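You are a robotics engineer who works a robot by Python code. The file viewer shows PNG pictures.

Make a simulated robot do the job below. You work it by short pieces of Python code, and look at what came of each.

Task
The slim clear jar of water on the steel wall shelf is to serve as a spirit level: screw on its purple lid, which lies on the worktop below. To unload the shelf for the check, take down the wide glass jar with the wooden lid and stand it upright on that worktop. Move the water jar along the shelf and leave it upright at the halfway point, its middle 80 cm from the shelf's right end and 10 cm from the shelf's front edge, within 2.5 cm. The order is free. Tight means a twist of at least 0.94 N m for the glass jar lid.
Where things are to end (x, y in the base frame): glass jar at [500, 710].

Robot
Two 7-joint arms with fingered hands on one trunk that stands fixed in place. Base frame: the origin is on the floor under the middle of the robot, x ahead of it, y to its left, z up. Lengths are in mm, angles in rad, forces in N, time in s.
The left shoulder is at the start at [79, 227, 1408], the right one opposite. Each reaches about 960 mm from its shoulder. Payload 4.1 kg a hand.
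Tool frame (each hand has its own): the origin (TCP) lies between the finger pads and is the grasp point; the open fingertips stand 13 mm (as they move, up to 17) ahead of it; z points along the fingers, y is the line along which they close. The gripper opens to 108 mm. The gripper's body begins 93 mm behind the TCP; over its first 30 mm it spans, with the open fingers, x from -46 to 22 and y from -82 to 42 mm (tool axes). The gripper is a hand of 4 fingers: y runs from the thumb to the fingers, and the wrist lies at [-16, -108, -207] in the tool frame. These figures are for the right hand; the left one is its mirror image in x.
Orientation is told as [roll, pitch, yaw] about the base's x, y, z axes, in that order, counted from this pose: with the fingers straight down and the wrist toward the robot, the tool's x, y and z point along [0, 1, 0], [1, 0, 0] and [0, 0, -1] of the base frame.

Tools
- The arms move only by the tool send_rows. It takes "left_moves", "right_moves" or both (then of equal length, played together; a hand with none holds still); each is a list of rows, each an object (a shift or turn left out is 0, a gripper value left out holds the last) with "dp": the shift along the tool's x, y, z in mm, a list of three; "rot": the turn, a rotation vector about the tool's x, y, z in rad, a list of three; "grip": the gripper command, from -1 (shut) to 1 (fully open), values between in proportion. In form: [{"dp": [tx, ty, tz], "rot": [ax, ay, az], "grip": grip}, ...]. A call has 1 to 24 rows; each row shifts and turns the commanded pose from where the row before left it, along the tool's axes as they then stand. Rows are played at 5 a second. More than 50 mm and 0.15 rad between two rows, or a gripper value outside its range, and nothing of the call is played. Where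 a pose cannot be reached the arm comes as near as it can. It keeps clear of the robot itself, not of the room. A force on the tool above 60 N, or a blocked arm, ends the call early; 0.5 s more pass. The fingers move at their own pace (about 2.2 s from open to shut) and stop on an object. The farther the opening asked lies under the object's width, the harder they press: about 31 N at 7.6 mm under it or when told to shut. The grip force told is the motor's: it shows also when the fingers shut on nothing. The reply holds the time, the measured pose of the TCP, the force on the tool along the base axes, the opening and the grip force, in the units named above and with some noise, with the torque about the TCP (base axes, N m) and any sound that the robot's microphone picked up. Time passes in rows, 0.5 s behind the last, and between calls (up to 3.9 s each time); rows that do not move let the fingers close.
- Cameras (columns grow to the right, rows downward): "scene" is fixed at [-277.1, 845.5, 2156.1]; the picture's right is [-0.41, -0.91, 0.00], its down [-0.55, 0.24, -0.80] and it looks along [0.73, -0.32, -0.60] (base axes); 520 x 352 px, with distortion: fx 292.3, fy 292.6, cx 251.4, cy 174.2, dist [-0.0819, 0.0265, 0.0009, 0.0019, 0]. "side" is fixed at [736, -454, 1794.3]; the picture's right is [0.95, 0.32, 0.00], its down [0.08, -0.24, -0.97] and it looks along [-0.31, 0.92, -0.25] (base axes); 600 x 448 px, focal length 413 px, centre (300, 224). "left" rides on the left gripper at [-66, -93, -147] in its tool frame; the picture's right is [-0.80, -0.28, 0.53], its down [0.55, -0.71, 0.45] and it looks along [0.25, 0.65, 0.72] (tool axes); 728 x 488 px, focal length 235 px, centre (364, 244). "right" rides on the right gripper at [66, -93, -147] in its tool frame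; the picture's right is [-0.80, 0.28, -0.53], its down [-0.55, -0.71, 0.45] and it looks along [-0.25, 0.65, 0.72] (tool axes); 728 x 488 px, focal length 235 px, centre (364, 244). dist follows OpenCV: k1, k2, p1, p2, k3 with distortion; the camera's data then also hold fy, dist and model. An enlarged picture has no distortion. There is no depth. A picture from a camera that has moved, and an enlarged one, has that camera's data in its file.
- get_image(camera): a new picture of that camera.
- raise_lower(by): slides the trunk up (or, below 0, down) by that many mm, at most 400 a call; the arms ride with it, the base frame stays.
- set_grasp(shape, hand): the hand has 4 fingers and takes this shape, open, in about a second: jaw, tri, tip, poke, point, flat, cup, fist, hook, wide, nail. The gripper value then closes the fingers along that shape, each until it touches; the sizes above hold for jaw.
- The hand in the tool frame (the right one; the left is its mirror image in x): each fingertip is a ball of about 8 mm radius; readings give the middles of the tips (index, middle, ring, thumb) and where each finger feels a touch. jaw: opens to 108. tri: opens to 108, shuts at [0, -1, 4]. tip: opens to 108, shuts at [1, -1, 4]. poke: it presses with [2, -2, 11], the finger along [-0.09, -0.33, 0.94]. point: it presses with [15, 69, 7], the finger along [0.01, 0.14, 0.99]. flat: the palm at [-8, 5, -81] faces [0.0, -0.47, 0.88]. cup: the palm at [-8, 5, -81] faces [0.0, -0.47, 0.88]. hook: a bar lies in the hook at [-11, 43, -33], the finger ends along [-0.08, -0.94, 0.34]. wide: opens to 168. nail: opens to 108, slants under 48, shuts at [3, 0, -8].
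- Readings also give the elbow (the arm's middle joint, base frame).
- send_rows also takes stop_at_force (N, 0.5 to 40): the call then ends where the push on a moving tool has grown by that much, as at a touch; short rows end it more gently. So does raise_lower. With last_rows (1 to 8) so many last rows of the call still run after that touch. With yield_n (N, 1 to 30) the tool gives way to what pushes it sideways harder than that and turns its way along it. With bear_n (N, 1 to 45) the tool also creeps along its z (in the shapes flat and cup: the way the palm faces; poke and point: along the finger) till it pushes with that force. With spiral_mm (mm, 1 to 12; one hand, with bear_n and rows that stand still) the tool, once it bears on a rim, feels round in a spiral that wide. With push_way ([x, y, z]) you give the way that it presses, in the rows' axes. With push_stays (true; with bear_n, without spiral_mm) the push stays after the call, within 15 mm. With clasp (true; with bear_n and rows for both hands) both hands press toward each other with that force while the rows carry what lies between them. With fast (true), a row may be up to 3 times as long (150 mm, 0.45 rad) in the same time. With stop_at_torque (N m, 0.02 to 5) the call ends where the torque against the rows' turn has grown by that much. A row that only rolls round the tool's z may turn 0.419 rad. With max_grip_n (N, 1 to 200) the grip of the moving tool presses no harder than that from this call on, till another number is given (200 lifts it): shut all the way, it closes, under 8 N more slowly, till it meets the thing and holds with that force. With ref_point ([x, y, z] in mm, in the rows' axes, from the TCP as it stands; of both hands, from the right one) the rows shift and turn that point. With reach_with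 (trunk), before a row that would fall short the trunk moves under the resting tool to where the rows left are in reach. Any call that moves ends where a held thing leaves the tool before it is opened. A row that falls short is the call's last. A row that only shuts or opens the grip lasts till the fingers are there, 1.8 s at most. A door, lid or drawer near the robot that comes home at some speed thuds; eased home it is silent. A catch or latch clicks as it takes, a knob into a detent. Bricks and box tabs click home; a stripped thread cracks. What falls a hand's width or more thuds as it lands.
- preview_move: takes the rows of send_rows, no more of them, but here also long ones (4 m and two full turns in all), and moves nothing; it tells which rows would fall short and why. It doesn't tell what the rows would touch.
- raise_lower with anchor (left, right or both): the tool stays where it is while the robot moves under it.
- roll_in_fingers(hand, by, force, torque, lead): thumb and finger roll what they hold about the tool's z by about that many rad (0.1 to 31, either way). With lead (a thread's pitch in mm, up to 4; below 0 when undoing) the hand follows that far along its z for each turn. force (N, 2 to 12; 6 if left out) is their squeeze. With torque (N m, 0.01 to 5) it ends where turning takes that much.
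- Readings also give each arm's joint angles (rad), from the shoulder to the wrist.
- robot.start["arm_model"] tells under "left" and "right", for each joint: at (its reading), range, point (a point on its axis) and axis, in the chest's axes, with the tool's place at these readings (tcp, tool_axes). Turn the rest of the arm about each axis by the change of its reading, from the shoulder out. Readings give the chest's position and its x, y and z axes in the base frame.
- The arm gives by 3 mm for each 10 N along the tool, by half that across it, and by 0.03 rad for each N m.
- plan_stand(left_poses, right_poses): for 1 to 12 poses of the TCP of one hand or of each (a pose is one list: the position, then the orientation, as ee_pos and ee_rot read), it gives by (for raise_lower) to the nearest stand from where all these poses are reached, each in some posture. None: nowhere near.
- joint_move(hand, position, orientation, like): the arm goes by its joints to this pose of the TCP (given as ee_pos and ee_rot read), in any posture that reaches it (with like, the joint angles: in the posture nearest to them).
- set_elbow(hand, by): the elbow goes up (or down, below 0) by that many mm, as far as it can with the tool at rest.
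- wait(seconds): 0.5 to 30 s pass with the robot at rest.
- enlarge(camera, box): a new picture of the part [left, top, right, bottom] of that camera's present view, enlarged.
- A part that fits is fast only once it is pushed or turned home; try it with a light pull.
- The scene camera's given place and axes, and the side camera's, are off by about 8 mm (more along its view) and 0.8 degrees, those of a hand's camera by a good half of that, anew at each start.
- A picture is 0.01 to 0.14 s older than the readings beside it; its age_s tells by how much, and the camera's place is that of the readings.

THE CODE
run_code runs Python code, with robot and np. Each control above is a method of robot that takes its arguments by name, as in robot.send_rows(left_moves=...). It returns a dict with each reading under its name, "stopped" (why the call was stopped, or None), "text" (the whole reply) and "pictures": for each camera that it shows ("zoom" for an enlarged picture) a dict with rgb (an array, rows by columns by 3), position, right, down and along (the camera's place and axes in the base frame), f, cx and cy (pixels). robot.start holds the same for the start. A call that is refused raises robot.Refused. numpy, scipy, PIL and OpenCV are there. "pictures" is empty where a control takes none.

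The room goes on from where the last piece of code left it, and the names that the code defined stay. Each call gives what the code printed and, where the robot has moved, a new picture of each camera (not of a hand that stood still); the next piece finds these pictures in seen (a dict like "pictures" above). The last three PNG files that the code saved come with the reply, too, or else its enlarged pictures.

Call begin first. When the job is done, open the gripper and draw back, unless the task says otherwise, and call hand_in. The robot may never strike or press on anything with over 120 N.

Request:
begin()

```text
The code runs in /workdir/runs/start0.
time: 0.0
left_ee_pos: [403.8, 490.7, 1775.1]
left_ee_rot: [-0.001, 0.003, -0.001]
left_wrist_force: [-0.6, 0.0, -0.2]
left_ft_torque: [-0.01, 0.0, 0.0]
left_gripper_width: 107.4
left_grip_force: 0.0
left_shape: jaw
left_fingertips: [[-8.8, 61.0, 4.1], [10.3, 61.0, 3.2], [27.6, 62.3, -0.2], [7.2, -60.9, 2.9]]
left_joint angles: [2.742, 0.559, 1.524, 1.121, 1.133, 1.936, 1.911]
left_elbow: [217.8, 250.9, 1766.5]
right_ee_pos: [414.1, 6.8, 1814.9]
right_ee_rot: [0.001, 0.001, -0.002]
right_wrist_force: [0.0, -0.1, 0.1]
right_ft_torque: [0.02, 0.0, 0.03]
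right_gripper_width: 107.9
right_grip_force: 0.0
right_shape: jaw
right_fingertips: [[8.8, 62.0, 4.4], [-10.7, 62.2, 3.9], [-27.6, 61.6, 0.9], [-6.8, -60.8, 1.9]]
right_joint angles: [2.74, 0.656, -1.286, 1.019, 1.963, -2.012, 1.079]
right_elbow: [214.2, -225.8, 1765.4]
trunk travel left (down, up): [-875.0, 65.0]
chest position: [3.5, 1.5, 1367.2]
chest axes: [[1.0, -0.0002, -0.0025], [0.0002, 1.0, -0.0012], [0.0025, 0.0012, 1.0]]
at 0 s; pictures: scene, right, left, side
```

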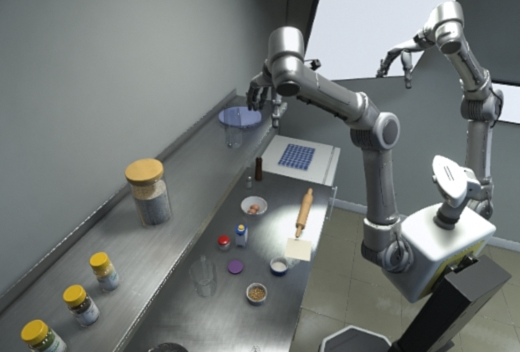

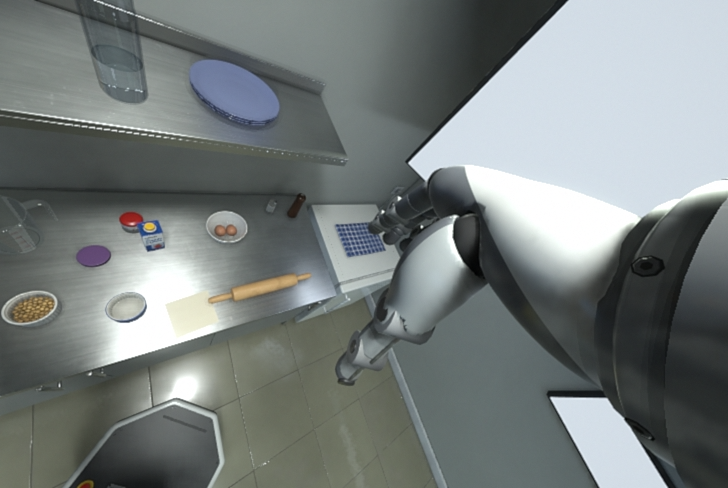

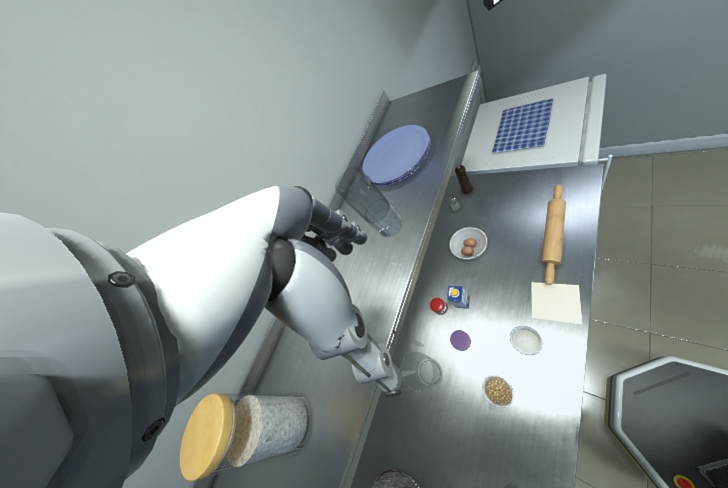

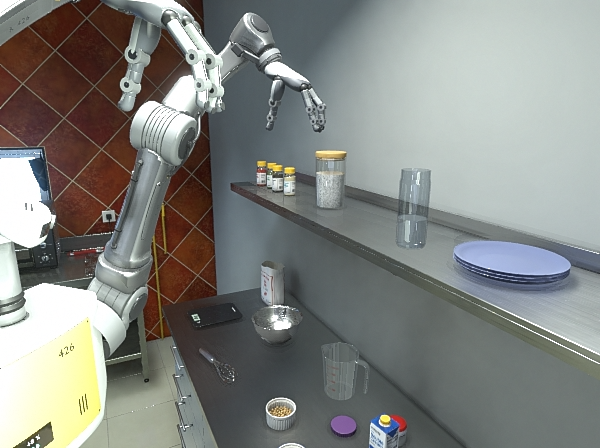

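```python
import json
print(robot.start.keys())
for k,v in robot.start['pictures'].items():
    print(k,{kk:(vv if kk!='rgb' else vv.shape) for kk,vv in v.items()})
print(json.dumps(robot.start['arm_model'],default=str))
r=robot.enlarge(camera='side',box=[280,130,480,280])
r=robot.enlarge(camera='side',box=[240,320,420,448])
r=robot.enlarge(camera='scene',box=[100,80,320,300])
print(r['text'])
print({kk:(vv if kk!='rgb' else vv.shape) for kk,vv in r['pictures']['zoom'].items()})
```

```text
dict_keys(['stopped', 'text', 'time', 'left_ee_pos', 'left_ee_rot', 'left_wrist_force', 'left_ft_torque', 'left_gripper_width', 'left_grip_force', 'left_shape', 'left_fingertips', 'left_joint angles', 'left_elbow', 'right_ee_pos', 'right_ee_rot', 'right_wrist_force', 'right_ft_torque', 'right_gripper_width', 'right_grip_force', 'right_shape', 'right_fingertips', 'right_joint angles', 'right_elbow', 'trunk travel left (down, up)', 'chest position', 'chest axes', 'pictures', 'arm_model'])
scene {'position': array([-277.1,  845.5, 2156.1]), 'right': array([-0.4058, -0.914 ,  0.    ]), 'down': array([-0.5477,  0.2431, -0.8006]), 'along': array([ 0.7317, -0.3248, -0.5992]), 'f': 292.3, 'cx': 251.4, 'cy': 174.2, 'fy': 292.6, 'dist': array([-0.0819,  0.0265,  0.0009,  0.0019,  0.    ]), 'model': 'radial', 'age_s': 0.121, 'rgb': (352, 520, 3)}
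right {'position': array([ 320.2,   70.9, 1962. ]), 'right': array([ 0.2824, -0.7989,  0.531 ]), 'down': array([-0.7067, -0.5476, -0.4481]), 'along': array([ 0.6487, -0.2487, -0.7192]), 'f': 234.6, 'cx': 364.0, 'cy': 244.0, 'age_s': 0.112, 'rgb': (488, 728, 3)}
left {'position': array([ 312.1,  425.4, 1922. ]), 'right': array([-0.2846, -0.7977, -0.5318]), 'down': array([-0.7058,  0.5496, -0.4468]), 'along': array([ 0.6488,  0.2482, -0.7194]), 'f': 234.6, 'cx': 364.0, 'cy': 244.0, 'age_s': 0.1, 'rgb': (488, 728, 3)}
side {'position': array([ 736. , -454. , 1794.3]), 'right': array([0.9478, 0.3189, 0.    ]), 'down': array([ 0.0811, -0.2412, -0.9671]), 'along': array([-0.3084,  0.9166, -0.2545]), 'f': 413.4, 'cx': 300.0, 'cy': 224.0, 'age_s': 0.111, 'rgb': (448, 600, 3)}
{"left": {"at": [2.74209, 0.55781, 1.52385, 1.12068, 1.13237, 1.93487, 1.91183], "range": [[-1.15192, 2.96706], [-0.40143, 2.56563], [-2.56563, 2.56563], [0.03491, 2.51327], [-2.86234, 2.86234], [-2.00713, 2.00713], [-3.00197, 3.00197]], "point": [[66.6, 164.0, 0.7], [74.9, 225.2, 40.7], [117.9, 222.9, 147.2], [213.6, 248.4, 398.2], [229.8, 327.2, 473.6], [286.4, 502.6, 617.4], [319.6, 502.7, 573.6]], "axis": [[0.0007, -0.955, -0.2966], [-0.9222, -0.1154, 0.3692], [-0.3738, 0.0207, -0.9273], [-0.9165, -0.1619, 0.3659], [-0.0343, -0.8793, -0.475], [-0.75, 0.3368, -0.5693], [-0.6051, -0.0016, 0.7962]], "slides": [false, false, false, false, false, false, false], "tcp": [395.4, 486.9, 410.8], "tool_axes": [[0.0011, 1.0, 0.0028], [1.0, -0.0011, 0.0041], [0.0041, 0.0028, -1.0]]}, "right": {"at": [2.73964, 0.65642, -1.28648, 1.01997, 1.9635, -2.01184, 1.07879], "range": [[-1.15192, 2.96706], [-0.40143, 2.56563], [-2.56563, 2.56563], [0.03491, 2.51327], [-2.86234, 2.86234], [-2.00713, 2.00713], [-3.00197, 3.00197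]], "point": [[66.6, -167.3, 0.3], [75.0, -228.6, 40.1], [116.9, -237.7, 146.7], [210.5, -228.0, 399.6], [231.1, -162.3, 485.7], [295.2, -14.6, 655.1], [328.5, -14.5, 611.3]], "axis": [[-0.0007, -0.9557, 0.2944], [0.9212, -0.1152, -0.3717], [0.3644, -0.0796, 0.9278], [-0.9225, -0.1672, 0.3479], [0.0821, 0.7958, 0.6], [0.7016, -0.4738, 0.5323], [0.6051, 0.0014, -0.7962]], "slides": [false, false, false, false, false, false, false], "tcp": [404.3, 2.0, 448.6], "tool_axes": [[0.0003, 1.0, 0.0021], [1.0, -0.0004, 0.0041], [0.0041, 0.0021, -1.0]]}}
1.55 times; it has an f, cx and cy of its own
{'position': array([-277.1,  845.5, 2156.1]), 'right': array([-0.4058, -0.914 ,  0.    ]), 'down': array([-0.5477,  0.2431, -0.8006]), 'along': array([ 0.7317, -0.3248, -0.5992]), 'f': 454.0, 'cx': 327.9, 'cy': 150.9, 'age_s': 0.121, 'rgb': (353, 520, 3)}
at 0 s; pictures: 002_zoom.png, 003_zoom.png, 004_zoom.png
```

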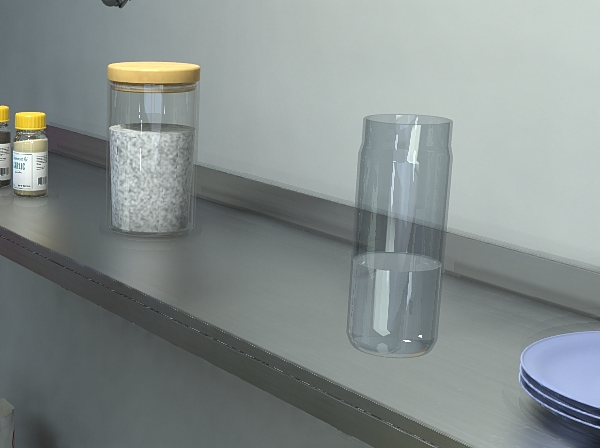

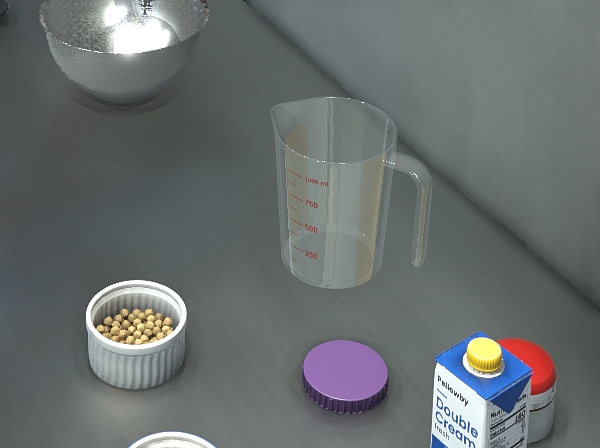

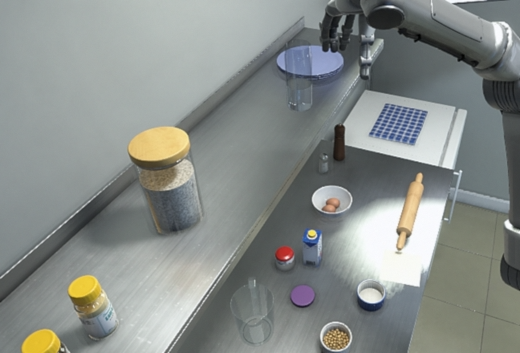

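```python
import cv2
from PIL import Image, ImageDraw
from scipy.spatial.transform import Rotation as Rot
from scipy.optimize import least_squares
np.set_printoptions(precision=3,suppress=True,linewidth=160)
def ray(c,u,v):
    x=(u-c['cx'])/c['f']; y=(v-c['cy'])/c.get('fy',c['f'])
    if 'dist' in c and c['dist'] is not None:
        p=cv2.undistortPoints(np.array([[[x,y]]],float),np.eye(3),np.array(c['dist'],float))[0,0]; x,y=p
    d=np.array(c['right'])*x+np.array(c['down'])*y+np.array(c['along'])
    return np.array(c['position'],float),d/np.linalg.norm(d)
def proj(c,P):
    P=np.atleast_2d(P)-np.array(c['position'])
    X=np.stack([P@c['right'],P@c['down'],P@c['along']],1)
    x=X[:,0]/X[:,2]; y=X[:,1]/X[:,2]
    if 'dist' in c and c['dist'] is not None:
        k1,k2,p1,p2,k3=c['dist']; r2=x*x+y*y; s=1+k1*r2+k2*r2**2+k3*r2**3
        x,y=x*s+2*p1*x*y+p2*(r2+2*x*x), y*s+p1*(r2+2*y*y)+2*p2*x*y
    return np.stack([x*c['f']+c['cx'],y*c.get('fy',c['f'])+c['cy']],1)
def tri(*obs):
    A=np.zeros((3,3));b=np.zeros(3);R=[]
    for c,u,v in obs:
        o,d=ray(c,u,v);M=np.eye(3)-np.outer(d,d);A+=M;b+=M@o;R.append((o,M))
    p=np.linalg.solve(A,b)
    return p,[round(float(np.linalg.norm(M@(p-o))),1) for o,M in R]
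def onz(c,u,v,z):
    o,d=ray(c,u,v); return o+d*(z-o[2])/d[2]
S=robot.start['pictures']
print('lid',tri((S['side'],343.5,424),(S['scene'],235.5,266),(S['left'],460.5,340),(S['right'],94,256)))
print('woodlid',tri((S['side'],331,152.5),(S['scene'],144,169),(S['left'],205,436)))
print('waterjar bottom',tri((S['side'],411,243),(S['scene'],233.5,143),(S['left'],389,225),(S['right'],125,90)))
print('wide bottom',tri((S['side'],330,205),(S['scene'],155,214),(S['left'],298,420)))
print('shelf right front corner',tri((S['left'],477,68),(S['right'],346,158)))
print('shelf right back corner',tri((S['left'],386,92),(S['right'],324,84)))
def zoom(cam,box):
    return robot.enlarge(camera=cam,box=box)['pictures']['zoom']
Z1=zoom('right',[250,50,400,180]);Z2=zoom('left',[360,40,520,160]);Z3=zoom('side',[210,140,330,230])
```

```text
lid (array([537.406, 556.418, 932.051]), [11.5, 17.9, 10.9, 3.6])
woodlid (array([ 407.365,  848.518, 1685.554]), [8.2, 19.4, 11.3])
waterjar bottom (array([ 692.597,  489.482, 1521.837]), [12.3, 19.7, 11.2, 2.8])
wide bottom (array([ 411.094,  845.494, 1512.496]), [8.8, 23.6, 15.5])
shelf right front corner (array([ 969.55 ,   80.413, 1521.516]), [3.3, 3.3])
shelf right back corner (array([1182.575,  279.413, 1547.69 ]), [11.5, 11.5])
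at 0 s; pictures: 005_zoom.png, 006_zoom.png, 007_zoom.png
```

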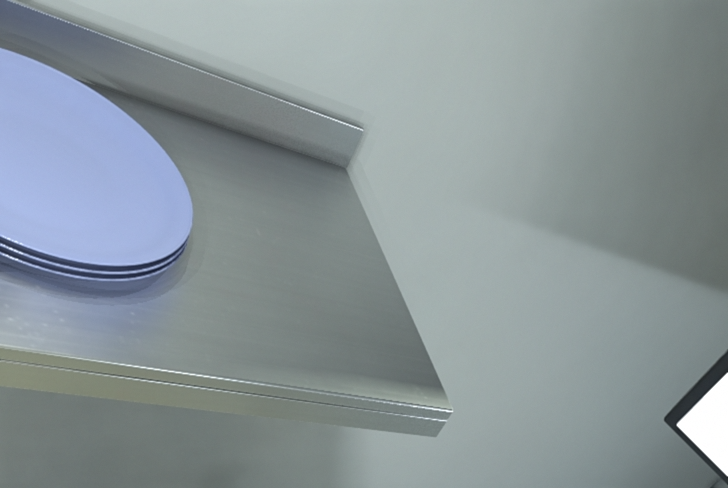

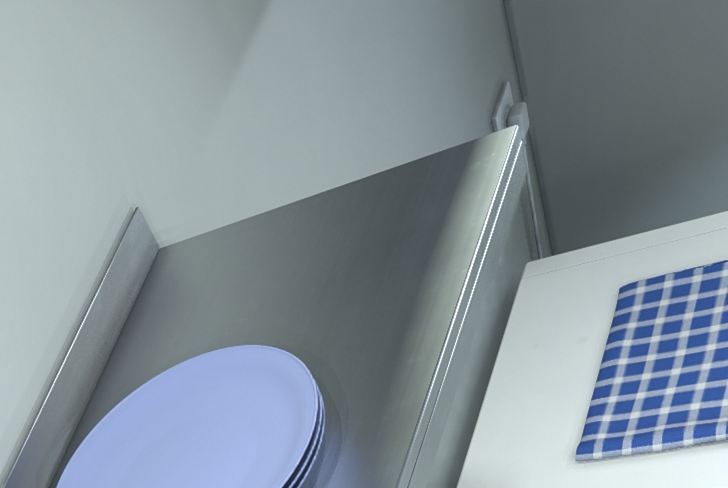

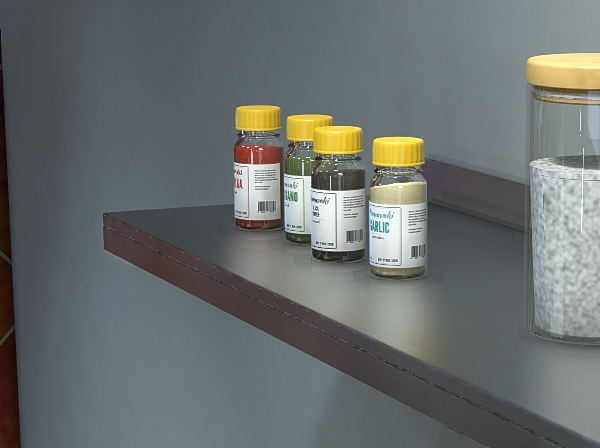

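```python
print('corner',tri((Z1,453,410),(Z2,517,125)))
print('back corner',tri((Z1,346,167),(Z2,159,247)))
print('left corner', onz(Z3,103,213,1515))
def ortho(c,z,xr,yr,s=1.0,grid=100):
    # picture: up = +x, left = +y
    xs=np.arange(xr[1],xr[0],-s); ys=np.arange(yr[1],yr[0],-s)
    X,Y=np.meshgrid(xs,ys,indexing='ij')
    P=np.stack([X.ravel(),Y.ravel(),np.full(X.size,z)],1)
    uv=proj(c,P).astype(np.float32)
    front=((P-c['position'])@c['along'])>50
    uv[~front]=-1
    im=cv2.remap(np.ascontiguousarray(c['rgb']),uv[:,0].reshape(X.shape),uv[:,1].reshape(X.shape),cv2.INTER_CUBIC)
    for x in range(int(np.ceil(xr[0]/grid))*grid,xr[1],grid):
        i=int((xr[1]-x)/s); cv2.line(im,(0,i),(im.shape[1],i),(255,255,0),1); cv2.putText(im,str(x),(2,i-2),0,0.4,(255,0,0),1)
    for y in range(int(np.ceil(yr[0]/grid))*grid,yr[1],grid):
        j=int((yr[1]-y)/s); cv2.line(im,(j,0),(j,im.shape[0]),(255,255,0),1); cv2.putText(im,str(y),(j+2,12),0,0.4,(255,0,0),1)
    return im
def save(im,n): Image.fromarray(im).save(n)
save(ortho(S['left'],915,(-100,1100),(-200,1300),1.5),'o1.png')
save(ortho(S['side'],915,(-300,900),(200,1700),1.5),'o2.png')
save(ortho(S['left'],1515,(100,1300),(-100,1300),1.5),'o3.png')
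```

```text
corner (array([ 988.896,   71.329, 1506.315]), [7.3, 7.3])
back corner (array([1195.056,  279.745, 1506.753]), [8.7, 8.7])
left corner [-104.865 1112.88  1515.   ]
at 0 s; pictures: o1.png, o2.png, o3.png
```

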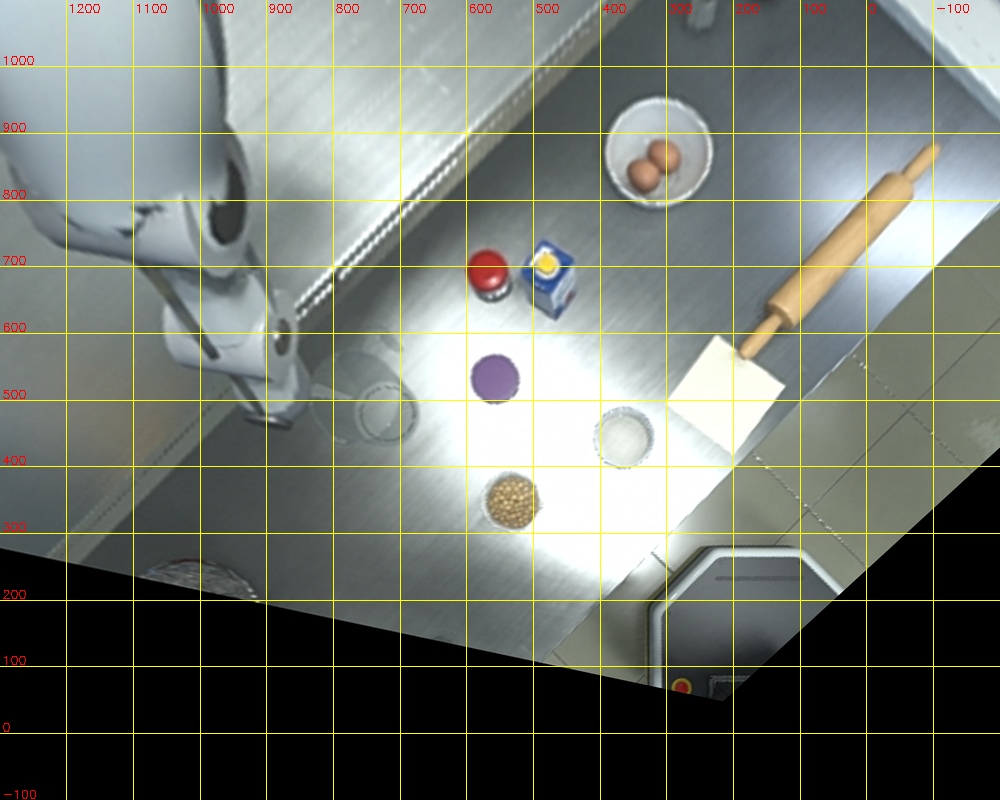

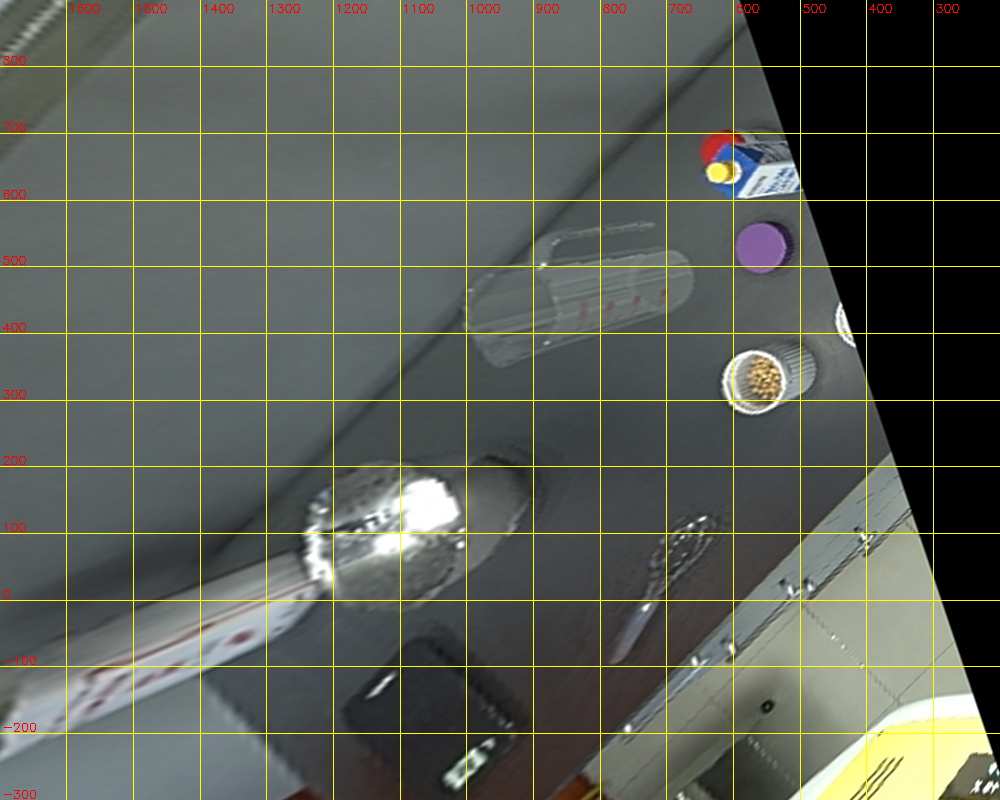

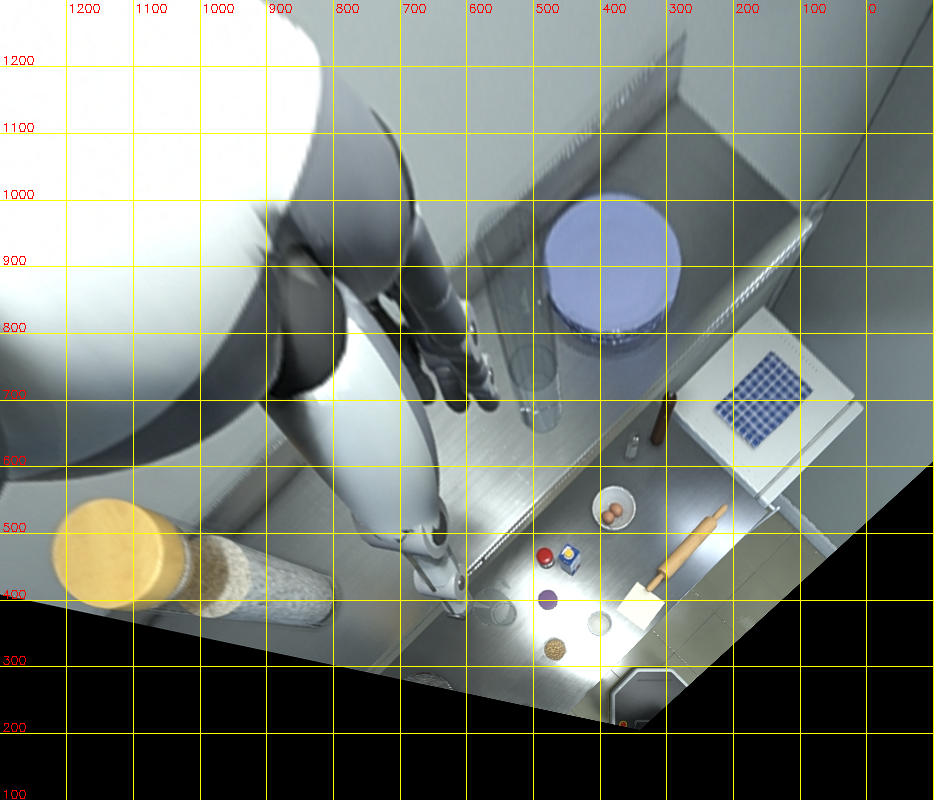

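```python
R0=np.array([[0,1,0],[1,0,0],[0,0,-1]],float).T
def e2R(e): return Rot.from_euler('xyz',e).as_matrix()@R0
def R2e(R): return Rot.from_matrix(R@R0.T).as_euler('xyz')
AM=robot.start['arm_model']
def fk(h,q,full=False):
    m=AM[h];R=np.eye(3);t=np.zeros(3);pts=[];axs=[]
    for i in range(7):
        a=np.array(m['axis'][i]);a=a/np.linalg.norm(a);p=np.array(m['point'][i])
        pts.append(R@p+t);axs.append(R@a)
        Ri=cv2.Rodrigues(a*(q[i]-m['at'][i]))[0]
        t=R@(p-Ri@p)+t;R=R@Ri
    P=R@np.array(m['tcp'])+t;RR=R@np.array(m['tool_axes']).T
    return (P,RR,np.array(pts),np.array(axs)) if full else (P,RR)
def ik(h,P,R,cz,q0,it=60,marg=0.03):
    rg=np.array(AM[h]['range']);lo=rg[:,0]+marg;hi=rg[:,1]-marg
    Pc=np.array(P,float)-np.array([5,1.5,cz]);q=np.clip(np.array(q0,float),lo,hi)
    for k in range(it):
        p,r,pts,axs=fk(h,q,True)
        e=np.r_[(Pc-p)/300,cv2.Rodrigues(R@r.T)[0].ravel()]
        if np.linalg.norm(e)<1e-3: return q,True
        J=np.vstack([np.cross(axs,p-pts).T/300,axs.T])
        for _ in range(3):
            dq=J.T@np.linalg.solve(J@J.T+2e-3*np.eye(6),e)
            bad=((q<=lo+1e-6)&(dq<0))|((q>=hi-1e-6)&(dq>0))
            if not bad.any(): break
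            J[:,bad]=0
        dq*=min(1,0.4/max(np.abs(dq).max(),1e-9));q=np.clip(q+dq,lo,hi)
    return q,False
def margin(h,q):
    rg=np.array(AM[h]['range']);return np.minimum(q-rg[:,0],rg[:,1]-q).min()
def iks(h,P,R,cz,n=25,seed=0):
    rng=np.random.default_rng(seed);rg=np.array(AM[h]['range']);out=[]
    for k in range(n):
        q,ok=ik(h,P,R,cz,rng.uniform(rg[:,0],rg[:,1]))
        if ok: out.append(q)
    return sorted(out,key=lambda q:-margin(h,q))
def elbow(h,q,cz): return fk(h,q,True)[2][3]+[5,1.5,cz]
def wrist(h,q,cz): return fk(h,q,True)[2][5]+[5,1.5,cz]
def Rside(h,az,pitch=0):
    az=np.radians(az);pt=np.radians(pitch)
    z=np.array([np.cos(az)*np.cos(pt),np.sin(az)*np.cos(pt),-np.sin(pt)])
    y=np.array([-np.sin(az),np.cos(az),0])*(1 if h=='left' else -1)
    return np.stack([np.cross(y,z),y,z],1)
def Rdown(yaw): return e2R([0,0,np.radians(yaw)])
st=robot.start
Rl=e2R(st['left_ee_rot']);c=S['left']
print(Rl.T@(c['position']-st['left_ee_pos']),Rl.T@c['right'],Rl.T@c['down'],Rl.T@c['along'])
def show(name,h,P,R,cz,k=3):
    s=iks(h,P,R,cz);print(name,len(s))
    for q in s[:k]: print('   ',q.round(2),'m%.2f'%margin(h,q),'elb',elbow(h,q,cz).round(),'wr',wrist(h,q,cz).round())
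for az in (45,65,85):
    show('wide az%d'%az,'left',[410,846,1610],Rside('left',az,0),1400)
for az in (20,45,65):
    show('water az%d'%az,'left',[693,489,1610],Rside('left',az,0),1400)
for az in (45,65):
    show('wide down az%d'%az,'left',[280,720,1000],Rside('left',az,0),1100)
```

```text
[ -65.538  -92.075 -146.559] [-0.797 -0.282  0.533] [ 0.549 -0.705  0.448] [0.25  0.651 0.717]
wide az45 16
    [ 1.21  0.62  1.05  1.66 -0.81 -0.99  1.27] m0.85 elb [ 429.  408. 1355.] wr [ 340.  623. 1594.]
    [ 1.86  0.52  1.53  1.67 -0.81 -0.51  0.49] m0.85 elb [ 443.  307. 1564.] wr [ 340.  623. 1594.]
    [ 0.51  1.07  0.62  1.71 -0.39 -1.45  2.04] m0.55 elb [ 233.  570. 1280.] wr [ 340.  623. 1594.]
wide az65 15
    [ 1.42  0.48  1.31  1.46 -1.72 -0.59  1.84] m0.89 elb [ 461.  343. 1404.] wr [ 420.  613. 1594.]
    [ 1.54  0.45  1.46  1.47 -1.92 -0.43  1.91] m0.86 elb [ 467.  321. 1442.] wr [ 421.  613. 1594.]
    [ 2.15  0.54  1.87  1.51 -0.8   0.23  0.18] m0.70 elb [ 399.  285. 1653.] wr [ 421.  613. 1594.]
wide az85 16
    [ 1.48  0.48  1.24  1.57  1.    0.73 -1.1 ] m0.88 elb [ 464.  332. 1428.] wr [ 500.  630. 1594.]
    [ 1.95  0.52  1.73  1.34 -0.18  0.65 -0.27] m0.84 elb [ 433.  300. 1591.] wr [ 500.  630. 1594.]
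    [ 1.03  0.74  0.78  1.59  1.63  1.3  -1.28] m0.71 elb [ 391.  456. 1318.] wr [ 500.  630. 1594.]
water az20 16
    [ 1.12  0.24  0.33  1.67 -0.94 -1.35  1.83] m0.64 elb [ 449.  263. 1277.] wr [ 535.  317. 1594.]
    [ 1.01  0.59  0.26  1.95  2.55  1.66 -1.38] m0.32 elb [ 415.  398. 1285.] wr [ 536.  316. 1594.]
    [ 1.37 -0.1   0.82  1.66 -1.21 -0.94  1.58] m0.30 elb [ 452.  128. 1333.] wr [ 535.  317. 1594.]
water az45 14
    [ 1.21  0.2   0.35  1.32 -1.47 -1.43  2.17] m0.58 elb [ 460.  238. 1306.] wr [ 623.  266. 1594.]
    [ 1.13  0.45  0.12  1.73  1.95  1.73 -1.28] m0.28 elb [ 447.  332. 1306.] wr [ 623.  266. 1594.]
    [ 1.45 -0.13  1.    1.36 -2.03 -0.96  2.26] m0.27 elb [ 452.  112. 1354.] wr [ 623.  266. 1594.]
water az65 13
    [ 1.39  0.13  0.65  0.96 -2.   -1.52  2.48] m0.49 elb [ 472.  202. 1362.] wr [ 704.  256. 1594.]
    [ 1.35  0.13  0.46  1.37  1.25  1.53 -1.08] m0.48 elb [ 469.  201. 1348.] wr [ 704.  256. 1594.]
    [ 1.52 -0.02  1.09  1.01 -2.41 -1.32  2.6 ] m0.38 elb [ 466.  144. 1388.] wr [ 703.  256. 1594.]
wide down az45 18
    [-0.07  0.19  0.8   2.3  -0.69 -1.07  2.17] m0.21 elb [ 66. 336. 729.] wr [210. 497. 984.]
    [ 0.92  0.03  2.09  2.35 -2.65  0.87 -2.79] m0.17 elb [378. 237. 856.] wr [210. 497. 984.]
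    [ 0.52 -0.02  1.3   2.37 -0.41 -0.85  1.35] m0.15 elb [277. 245. 773.] wr [210. 497. 984.]
wide down az65 16
    [ 0.11  0.19  0.76  2.13 -1.14 -1.23  2.32] m0.38 elb [138. 330. 733.] wr [291. 487. 984.]
    [ 1.11 -0.06  1.72  2.19 -0.81 -0.31  1.27] m0.33 elb [420. 186. 921.] wr [291. 487. 984.]
    [ 0.96 -0.09  1.61  2.16 -1.04 -0.38  1.59] m0.31 elb [390. 188. 876.] wr [291. 487. 984.]
at 0 s; pictures: none, as the robot has not moved
```

```python
import pickle
state={'r':robot.start}
VIEWS=[]
def upd(r):
    if 'left_ee_pos' in r: state['r']=r
    return r
def pose(h):
    r=state['r'];return np.array(r[h+'_ee_pos'],float),e2R(r[h+'_ee_rot'])
def brief(h=None):
    r=state['r']
    for s in (['left','right'] if h is None else [h]):
        print(s,'pos',r[s+'_ee_pos'],'rot',r[s+'_ee_rot'],'F',r[s+'_wrist_force'],'T',r[s+'_ft_torque'],'w',r[s+'_gripper_width'],'gf',r[s+'_grip_force'],'q',r[s+'_joint angles'],'elb',r[s+'_elbow'])
    print('  t',r['time'],'chest',r['chest position'],'stopped',r['stopped'])
def mkrows(P0,Ra,P1,Rb,step=35,astep=0.11,ease=True,nmin=1):
    P0=np.array(P0,float);P1=np.array(P1,float)
    rv=Rot.from_matrix(Ra.T@Rb).as_rotvec()
    n=max(nmin,int(np.ceil(max(np.linalg.norm(P1-P0)/step,np.linalg.norm(rv)/astep))))
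    w=np.ones(n)
    if ease and n>=2: w=np.r_[0.35,0.7,np.ones(max(n-2,0)),0.7,0.35] if n>2 else np.array([0.4,0.8,0.8,0.4])
    w=w/w.sum();rows=[];R=Ra.copy()
    for f in w:
        rows.append({'dp':(R.T@(P1-P0)*f).tolist(),'rot':(rv*f).tolist()})
        R=R@Rot.from_rotvec(rv*f).as_matrix()
    return rows
def play(h,rows,**kw):
    for i in range(0,len(rows),24):
        r=upd(robot.send_rows(**{h+'_moves':rows[i:i+24]},**kw))
        if r['stopped']: print('STOPPED',r['stopped']);break
    return r
def prev(h,P,R=None):
    P0,Ra=pose(h);R=Ra if R is None else R
    rows=mkrows(P0,Ra,P,R,step=max(35,np.linalg.norm(np.array(P)-P0)/20),astep=max(0.11,Rot.from_matrix(Ra.T@R).magnitude()/20),ease=False)
    t=robot.preview_move(**{h+'_moves':rows})['text'];print('preview:',t);return t
def go(h,P,R=None,step=35,astep=0.11,**kw):
    P0,Ra=pose(h);R=Ra if R is None else R
    r=play(h,mkrows(P0,Ra,P,R,step,astep),**kw)
    P1,Rb=pose(h);e=np.array(P)-P1;a=Rot.from_matrix(Rb.T@R).magnitude()
    print('go',h,'at',P1,'err',e.round(1),'ang %.3f'%a,'F',r[h+'_wrist_force'])
    return r
def snap(cam,tag=''):
    r=upd(robot.get_image(camera=cam));c=r['pictures'][cam];c['cam']=cam;c['tag']=tag
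    VIEWS.append(c);return c
for k in ['left','right','side','scene']:
    S[k]['cam']=k;S[k]['tag']='start';VIEWS.append(S[k])
prev('left',[380,560,1800],Rdown(30))
prev('left',[400,520,1800],Rdown(60))
prev('right',[420,-50,1750],Rdown(30))
r=robot.get_image(camera='left');print(r['text'],r.keys())
```

```text
preview: every row is in reach
left fingertips at the last pose, as now bent (base frame): [[436.0, 581.0, 1798.0], [426.0, 598.0, 1798.0], [418.0, 614.0, 1802.0], [322.0, 534.0, 1799.0]]
preview: every row is in reach
left fingertips at the last pose, as now bent (base frame): [[437.0, 567.0, 1798.0], [420.0, 576.0, 1798.0], [405.0, 586.0, 1802.0], [362.0, 469.0, 1799.0]]
preview: every row is in reach
right fingertips at the last pose, as now bent (base frame): [[466.0, -14.0, 1746.0], [476.0, -30.0, 1746.0], [485.0, -46.0, 1750.0], [368.0, -89.0, 1748.0]]
taken dict_keys(['stopped', 'text', 'taken', 'pictures'])
at 0 s; pictures: scene, side
```

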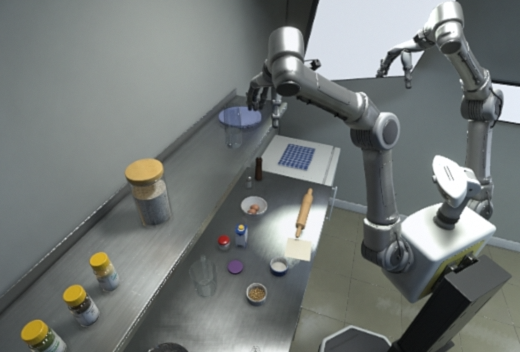

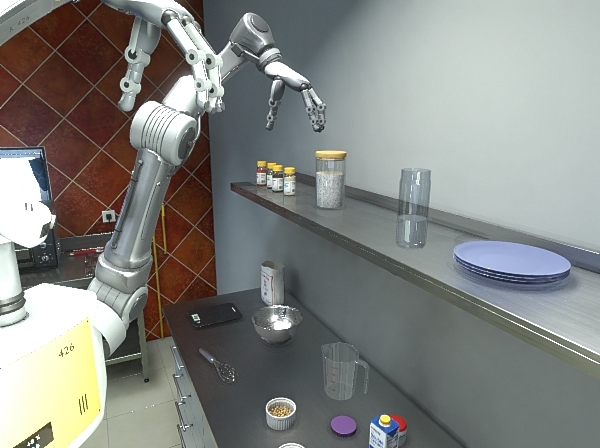

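```python
def snap2(cam,tag=''):
    snap(cam,tag)
go('left',[380,540,1790],Rdown(30));snap('left','a')
go('left',[350,520,1790],Rdown(60));snap('left','b')
go('right',[430,-20,1750],Rdown(30));snap('right','a')
go('right',[480,-20,1650],Rdown(10));snap('right','b')
brief()
```

```text
go left at [ 379.9  538.9 1791.1] err [ 0.1  1.1 -1.1] ang 0.008 F [0.1, 0.7, 0.2]
go left at [ 348.5  519.9 1790.1] err [ 1.5  0.1 -0.1] ang 0.004 F [0.2, -0.4, -0.2]
go right at [ 430.2  -21.9 1749.5] err [-0.2  1.9  0.5] ang 0.004 F [-0.1, 0.3, -0.6]
go right at [ 477.2  -20.7 1649.5] err [2.8 0.7 0.5] ang 0.004 F [0.2, 0.0, -0.7]
left pos [347.8, 517.8, 1790.5] rot [0.001, 0.004, 1.048] F [0.4, 0.3, -0.2] T [0.01, 0.0, -0.03] w 107.4 gf 0.0 q [2.578, 0.433, 1.115, 1.229, 0.991, 1.787, 2.527] elb [270.0, 204.7, 1739.9]
right pos [477.2, -20.7, 1649.5] rot [0.002, 0.003, 0.175] F [0.2, 0.0, -0.7] T [-0.01, -0.01, 0.01] w 107.9 gf 0.1 q [2.452, 0.958, -1.265, 1.731, 1.953, -1.644, 1.229] elb [282.0, -353.1, 1711.4]
  t 8.3 chest [4.3, 1.4, 1368.4] stopped None
at 8 s; pictures: scene, right, left, side
```

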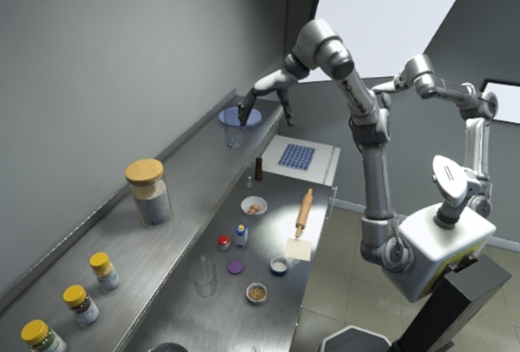

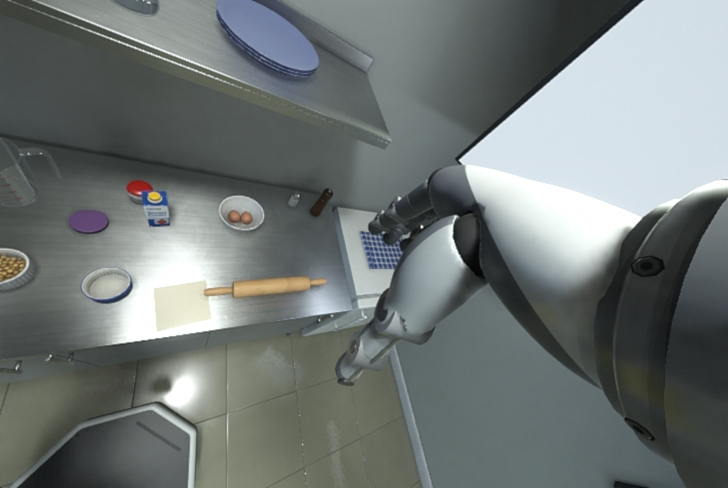

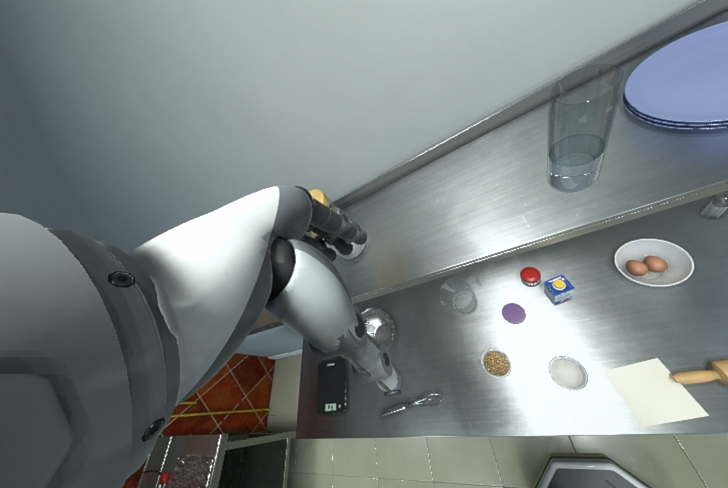

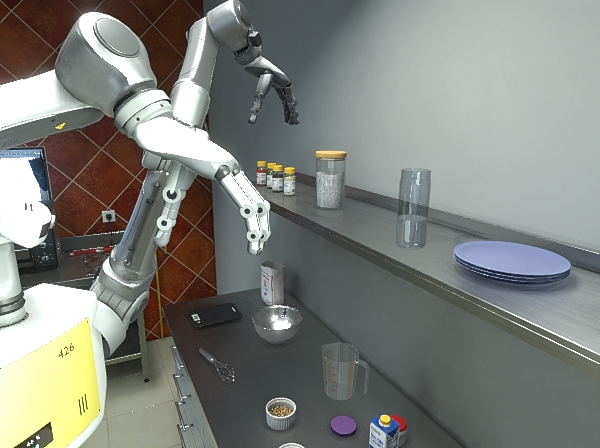

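```python
import time
LM={'lid':np.array([535,556,915.]),'red':np.array([665,560,975.]),'yel':np.array([640,470,1030.])}
LM['red']=tri((S['left'],437,304),(S['right'],131,217),(S['side'],398,421))[0]
LM['yel']=tri((S['left'],454,293),(S['right'],150,226),(S['side'],385,418))[0]
for i,(a,b) in enumerate([((531,283),(206,290)),((579,286),(217,322)),((582,324),(177,337)),((532,319),(166,304))]):
    LM['p%d'%i],res=tri((S['left'],*a),(S['right'],*b));print(res)
LM['cloth']=tri((S['left'],523,125),(S['right'],360,239))[0]
print(LM)
def zoomat(cam,P,halfmm,c=None,minpx=12):
    c=c or snapq(cam);u,v=proj(c,P)[0];d=(np.array(P)-c['position'])@c['along']
    H,W=c['rgb'].shape[:2]
    if d<30 or not(0<u<W and 0<v<H): return None
    hp=max(minpx,halfmm*c['f']/d);hw=hp*W/H
    box=[int(max(0,u-hw)),int(max(0,v-hp)),int(min(W,u+hw)),int(min(H,v+hp))]
    z=zoom(cam,box);z['cam']=cam;return z
def snapq(cam): return robot.get_image(camera=cam)['pictures'][cam]
t=time.time()
za=zoomat('left',[590,520,950],150);zb=zoomat('right',(LM['p0']+LM['p2'])/2,140);zc=zoomat('left',(LM['p0']+LM['p2'])/2,140)
print(time.time()-t, za['f'],za['position'],za['along'],VIEWS[5]['position'],VIEWS[5]['along'])
```

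```text
[6.4, 6.4]
[4.9, 4.9]
[7.9, 7.9]
[8.8, 8.8]
{'lid': array([535., 556., 915.]), 'red': array([683.706, 565.152, 968.409]), 'yel': array([ 659.007,  475.892, 1041.385]), 'p0': array([597.226, 231.871, 929.382]), 'p1': array([517.64 , 130.446, 935.485]), 'p2': array([423.96 , 204.054, 933.974]), 'p3': array([499.796, 305.102, 909.185]), 'cloth': array([1288.236, -258.138,  902.437])}
4.443140506744385 1324.1 [ 359.5  404.2 1937.1] [ 0.106  0.685 -0.721] [ 358.7  405.3 1936.7] [ 0.106  0.687 -0.719]
at 8 s; pictures: 023_zoom.png, 025_zoom.png, 027_zoom.png
```

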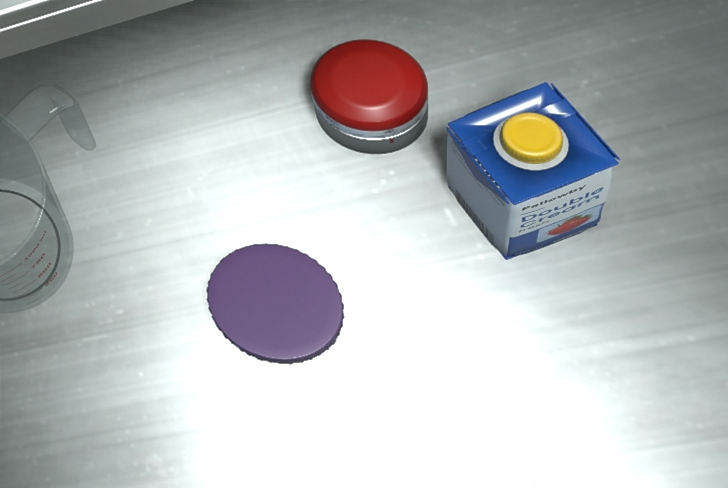

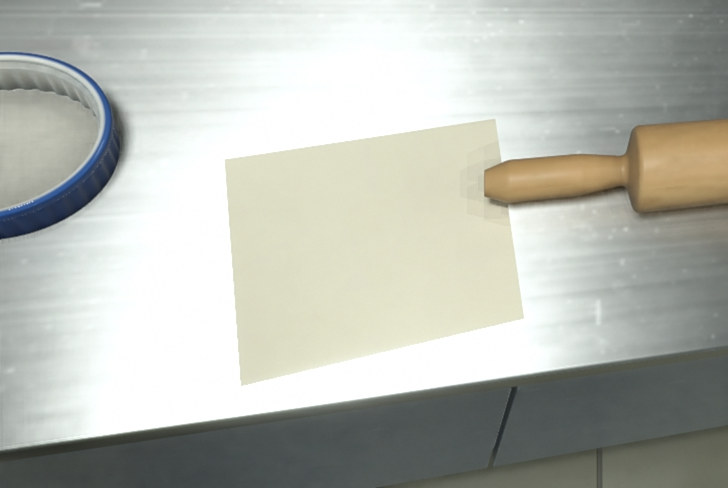

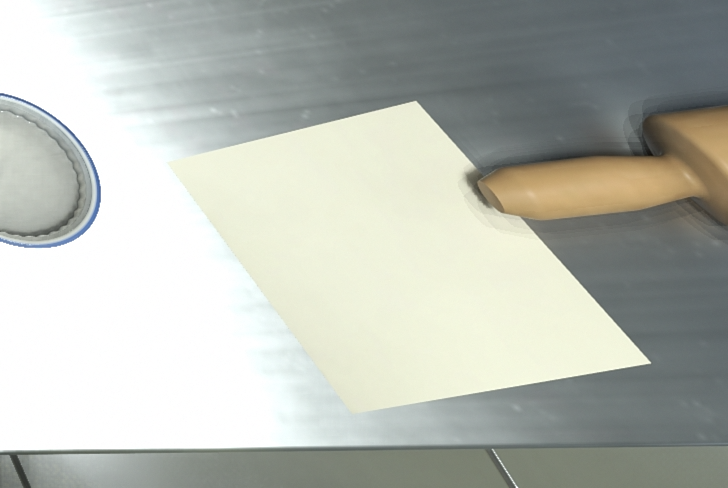

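```python
OBS=[]   # each: dict(cam,pos,R(cols right,down,along),pts{name:(x,y) normalised})
def blob(mask,uv,maxd):
    n,lab,stt,cen=cv2.connectedComponentsWithStats(mask.astype(np.uint8))
    best=None
    for i in range(1,n):
        if stt[i,4]<60: continue
        if np.hypot(*(cen[i]-uv))<maxd and (best is None or stt[i,4]>stt[best,4]): best=i
    if best is None: return None
    x,y,w,h=stt[best,:4]
    if x<=1 or y<=1 or x+w>=mask.shape[1]-1 or y+h>=mask.shape[0]-1: return None
    cs,_=cv2.findContours((lab==best).astype(np.uint8),cv2.RETR_EXTERNAL,cv2.CHAIN_APPROX_NONE)
    return max(cs,key=len)
def cmask(rgb,name):
    hsv=cv2.cvtColor(np.ascontiguousarray(rgb),cv2.COLOR_RGB2HSV).astype(int);H,Sa,V=hsv[...,0],hsv[...,1],hsv[...,2]
    if name=='lid': m=(H>125)&(H<160)&(Sa>55)&(V>20)
    if name=='red': m=((H<7)|(H>170))&(Sa>120)&(V>30)
    if name=='yel': m=(H>17)&(H<34)&(Sa>130)&(V>70)
    if name=='cloth': m=(H>100)&(H<122)&(Sa>70)&(V>40)
    if name=='paper':
        r=rgb.astype(int);m=((r[...,0]+r[...,1])/2-r[...,2]>11)&(H>22)&(H<45)&(V>120)&(Sa<80)
    return cv2.morphologyEx(m.astype(np.uint8),cv2.MORPH_CLOSE,np.ones((5,5) if name!='cloth' else (15,15),np.uint8))
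def quad(cnt):
    hull=cv2.convexHull(cnt)
    for e in np.arange(0.01,0.1,0.005):
        q=cv2.approxPolyDP(hull,e*cv2.arcLength(hull,True),True)
        if len(q)==4: break
    if len(q)!=4: return None
    q=q[:,0].astype(float);P=cnt[:,0].astype(float);L=[]
    for i in range(4):
        a,b=q[i],q[(i+1)%4];d=(b-a)/np.linalg.norm(b-a);n=np.array([-d[1],d[0]]);t=(P-a)@d/np.linalg.norm(b-a)
        s=(abs((P-a)@n)<5)&(t>0.05)&(t<0.95)
        if s.sum()<15: return None
        vx,vy,x0,y0=cv2.fitLine(P[s].astype(np.float32),cv2.DIST_HUBER,0,0.01,0.01).ravel();L.append(np.cross([x0,y0,1],[x0+vx,y0+vy,1]))
    C=[np.cross(L[i-1],L[i]) for i in range(4)];return np.array([c[:2]/c[2] for c in C])
def nrm(z,uv): return ((uv[0]-z['cx'])/z['f'],(uv[1]-z['cy'])/z.get('fy',z['f']))
def avgpose(zs):
    pos=np.mean([z['position'] for z in zs],0);M=np.mean([np.stack([z['right'],z['down'],z['along']],1) for z in zs],0)
    U,_,Vt=np.linalg.svd(M);return pos,U@Vt
def record(cam,names=('lid','red','yel','paper','cloth'),extra={}):
    c=snapq(cam);zs=[c];pts={};tiles=[];ex={}
    for nm in names:
        P=LM[nm] if nm!='paper' else (LM['p0']+LM['p2'])/2
        z=zoomat(cam,P,{'lid':90,'red':90,'yel':90,'paper':150,'cloth':260}[nm],c)
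        if z is None: continue
        zs.append(z);uv=proj(z,P)[0];d=(P-z['position'])@z['along']
        cnt=blob(cmask(z['rgb'],nm),uv,70*z['f']/d)
        im=z['rgb'].copy()
        if cnt is not None:
            if nm in('lid','red','yel'):
                hull=cv2.convexHull(cnt);M=cv2.moments(hull)
                if cv2.contourArea(cnt)>0.9*M['m00']:
                    p=(M['m10']/M['m00']+.5,M['m01']/M['m00']+.5);pts[nm]=nrm(z,p);cv2.drawContours(im,[hull],-1,(0,255,0),2)
            else:
                q=quad(cnt)
                if q is not None:
                    q=q+.5;cv2.polylines(im,[q.astype(np.int32)],True,(0,255,0),2)
                    if nm=='cloth':
                        h=np.c_[q,np.ones(4)];x=np.cross(np.cross(h[0],h[2]),np.cross(h[1],h[3]));pts[nm]=nrm(z,x[:2]/x[2])
                    else:
                        pr=np.array([proj(z,LM['p%d'%i])[0] for i in range(4)]);pr+=q.mean(0)-pr.mean(0)
                        for i in range(4): pts['p%d'%i]=nrm(z,q[np.argmin(np.linalg.norm(q-pr[i],axis=1))])
        tiles.append(cv2.resize(im,(240,160),interpolation=cv2.INTER_AREA))
    for nm,(P,hm) in extra.items():
        z=zoomat(cam,P,hm,c)
        if z is not None: zs.append(z);ex[nm]=z
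    pos,R=avgpose(zs);o=dict(cam=cam,pos=pos,R=R,pts=pts,full=c,ex=ex,tiles=tiles);OBS.append(o)
    print('obs',len(OBS)-1,cam,list(pts));return o
def montage(os,name):
    rows=[np.hstack(o['tiles']+[np.zeros((160,240,3),np.uint8)]*(5-len(o['tiles']))) for o in os];save(np.vstack(rows),name)
os_=[record('left'),record('right'),record('side'),record('scene')]
montage(os_,'m.png')
```

```text
obs 0 left ['lid', 'red', 'yel', 'p0', 'p1', 'p2', 'p3']
obs 1 right ['lid', 'yel', 'cloth']
obs 2 side ['lid', 'yel']
obs 3 scene ['lid', 'red', 'yel', 'p0', 'p1', 'p2', 'p3', 'cloth']
at 8 s; pictures: m.png
```

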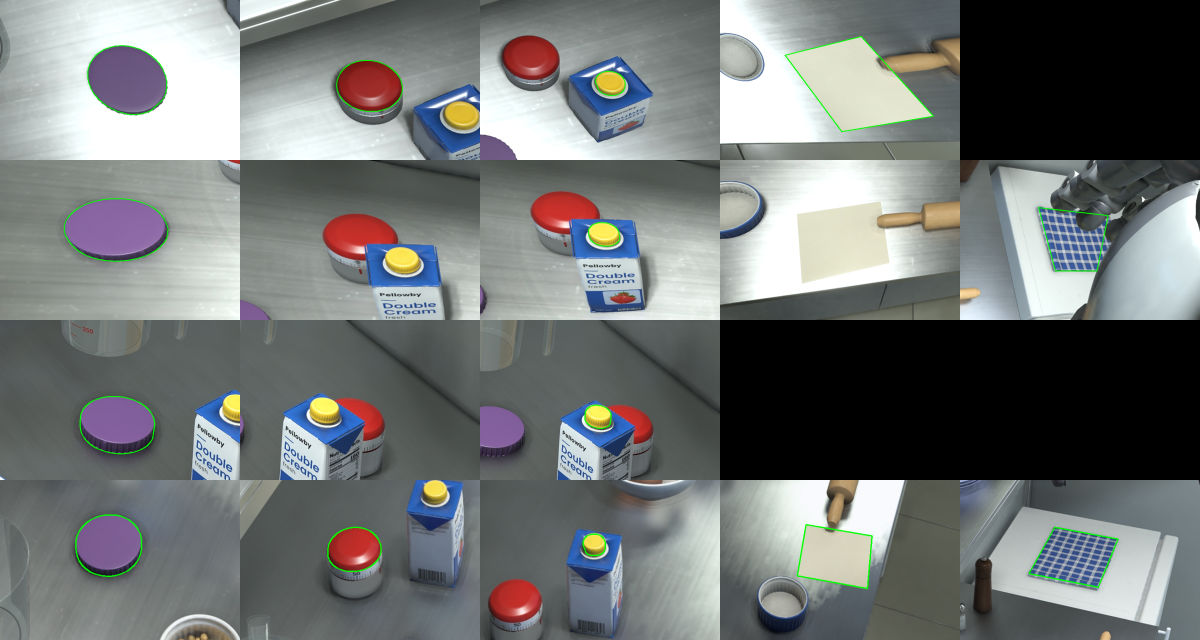

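```python
del OBS[1]['pts']['cloth']
_cm=cmask
def cmask(rgb,name):
    if name!='paper': return _cm(rgb,name)
    hsv=cv2.cvtColor(cv2.GaussianBlur(np.ascontiguousarray(rgb),(3,3),0),cv2.COLOR_RGB2HSV).astype(int);H,Sa,V=hsv[...,0],hsv[...,1],hsv[...,2]
    r=cv2.GaussianBlur(np.ascontiguousarray(rgb),(3,3),0).astype(int)
    m=((r[...,0]+r[...,1])/2-r[...,2]>14)&(H>18)&(H<45)&(V>130)&(Sa<65)
    return cv2.morphologyEx(m.astype(np.uint8),cv2.MORPH_OPEN,np.ones((5,5),np.uint8))
EX={'corner':([980,75,1512],70),'wj':([693,489,1610],150),'wide':([410,846,1600],130)}
os_=[]
os_.append(record('right',extra=EX));os_.append(record('left',names=(),extra=EX))
go('right',[430,-40,1790],Rdown(-10));os_.append(record('right',extra=EX))
go('right',[430,-60,1750],Rdown(50));os_.append(record('right',extra=EX))
go('left',[380,500,1780],Rdown(15));os_.append(record('left',extra=EX))
go('left',[330,560,1780],Rdown(-15));os_.append(record('left',extra=EX))
montage(os_,'m.png');brief()
```

```text
obs 4 right ['lid', 'yel', 'p0', 'p1', 'p2', 'p3', 'cloth']
obs 5 left []
go right at [ 427.3  -40.3 1790. ] err [2.7 0.3 0. ] ang 0.007 F [0.4, -0.3, 0.1]
obs 6 right ['lid', 'yel', 'p0', 'p1', 'p2', 'p3', 'cloth']
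go right at [ 433.5  -59.8 1750.5] err [-3.5 -0.2 -0.5] ang 0.005 F [-0.1, 0.0, 0.5]
obs 7 right ['lid', 'yel', 'p0', 'p1', 'p2', 'p3', 'cloth']
go left at [ 379.2  504.5 1780. ] err [ 0.8 -4.5  0. ] ang 0.002 F [0.4, -0.2, 0.0]
obs 8 left ['lid', 'red', 'yel', 'p0', 'p1', 'p2', 'p3', 'cloth']
go left at [ 329.9  560.1 1778.1] err [ 0.1 -0.1  1.9] ang 0.004 F [1.1, 0.2, -0.3]
obs 9 left ['lid', 'red', 'yel', 'p0', 'p1', 'p2', 'p3', 'cloth']
left pos [329.9, 560.1, 1778.1] rot [-0.001, 0.003, -0.264] F [1.1, 0.2, -0.3] T [-0.04, -0.02, -0.03] w 107.4 gf 0.0 q [2.958, 0.86, 1.709, 0.794, 0.883, 2.023, 1.806] elb [134.6, 356.4, 1765.9]
right pos [432.3, -57.8, 1750.2] rot [-0.003, 0.003, 0.871] F [0.6, -0.8, 0.3] T [0.0, 0.03, 0.0] w 107.9 gf 0.0 q [2.424, 0.983, -1.021, 1.388, 2.194, -1.719, 0.469] elb [275.4, -366.8, 1704.8]
  t 18.0 chest [3.8, 2.6, 1368.4] stopped None
at 18 s; pictures: scene, right, left, side, m.png
```

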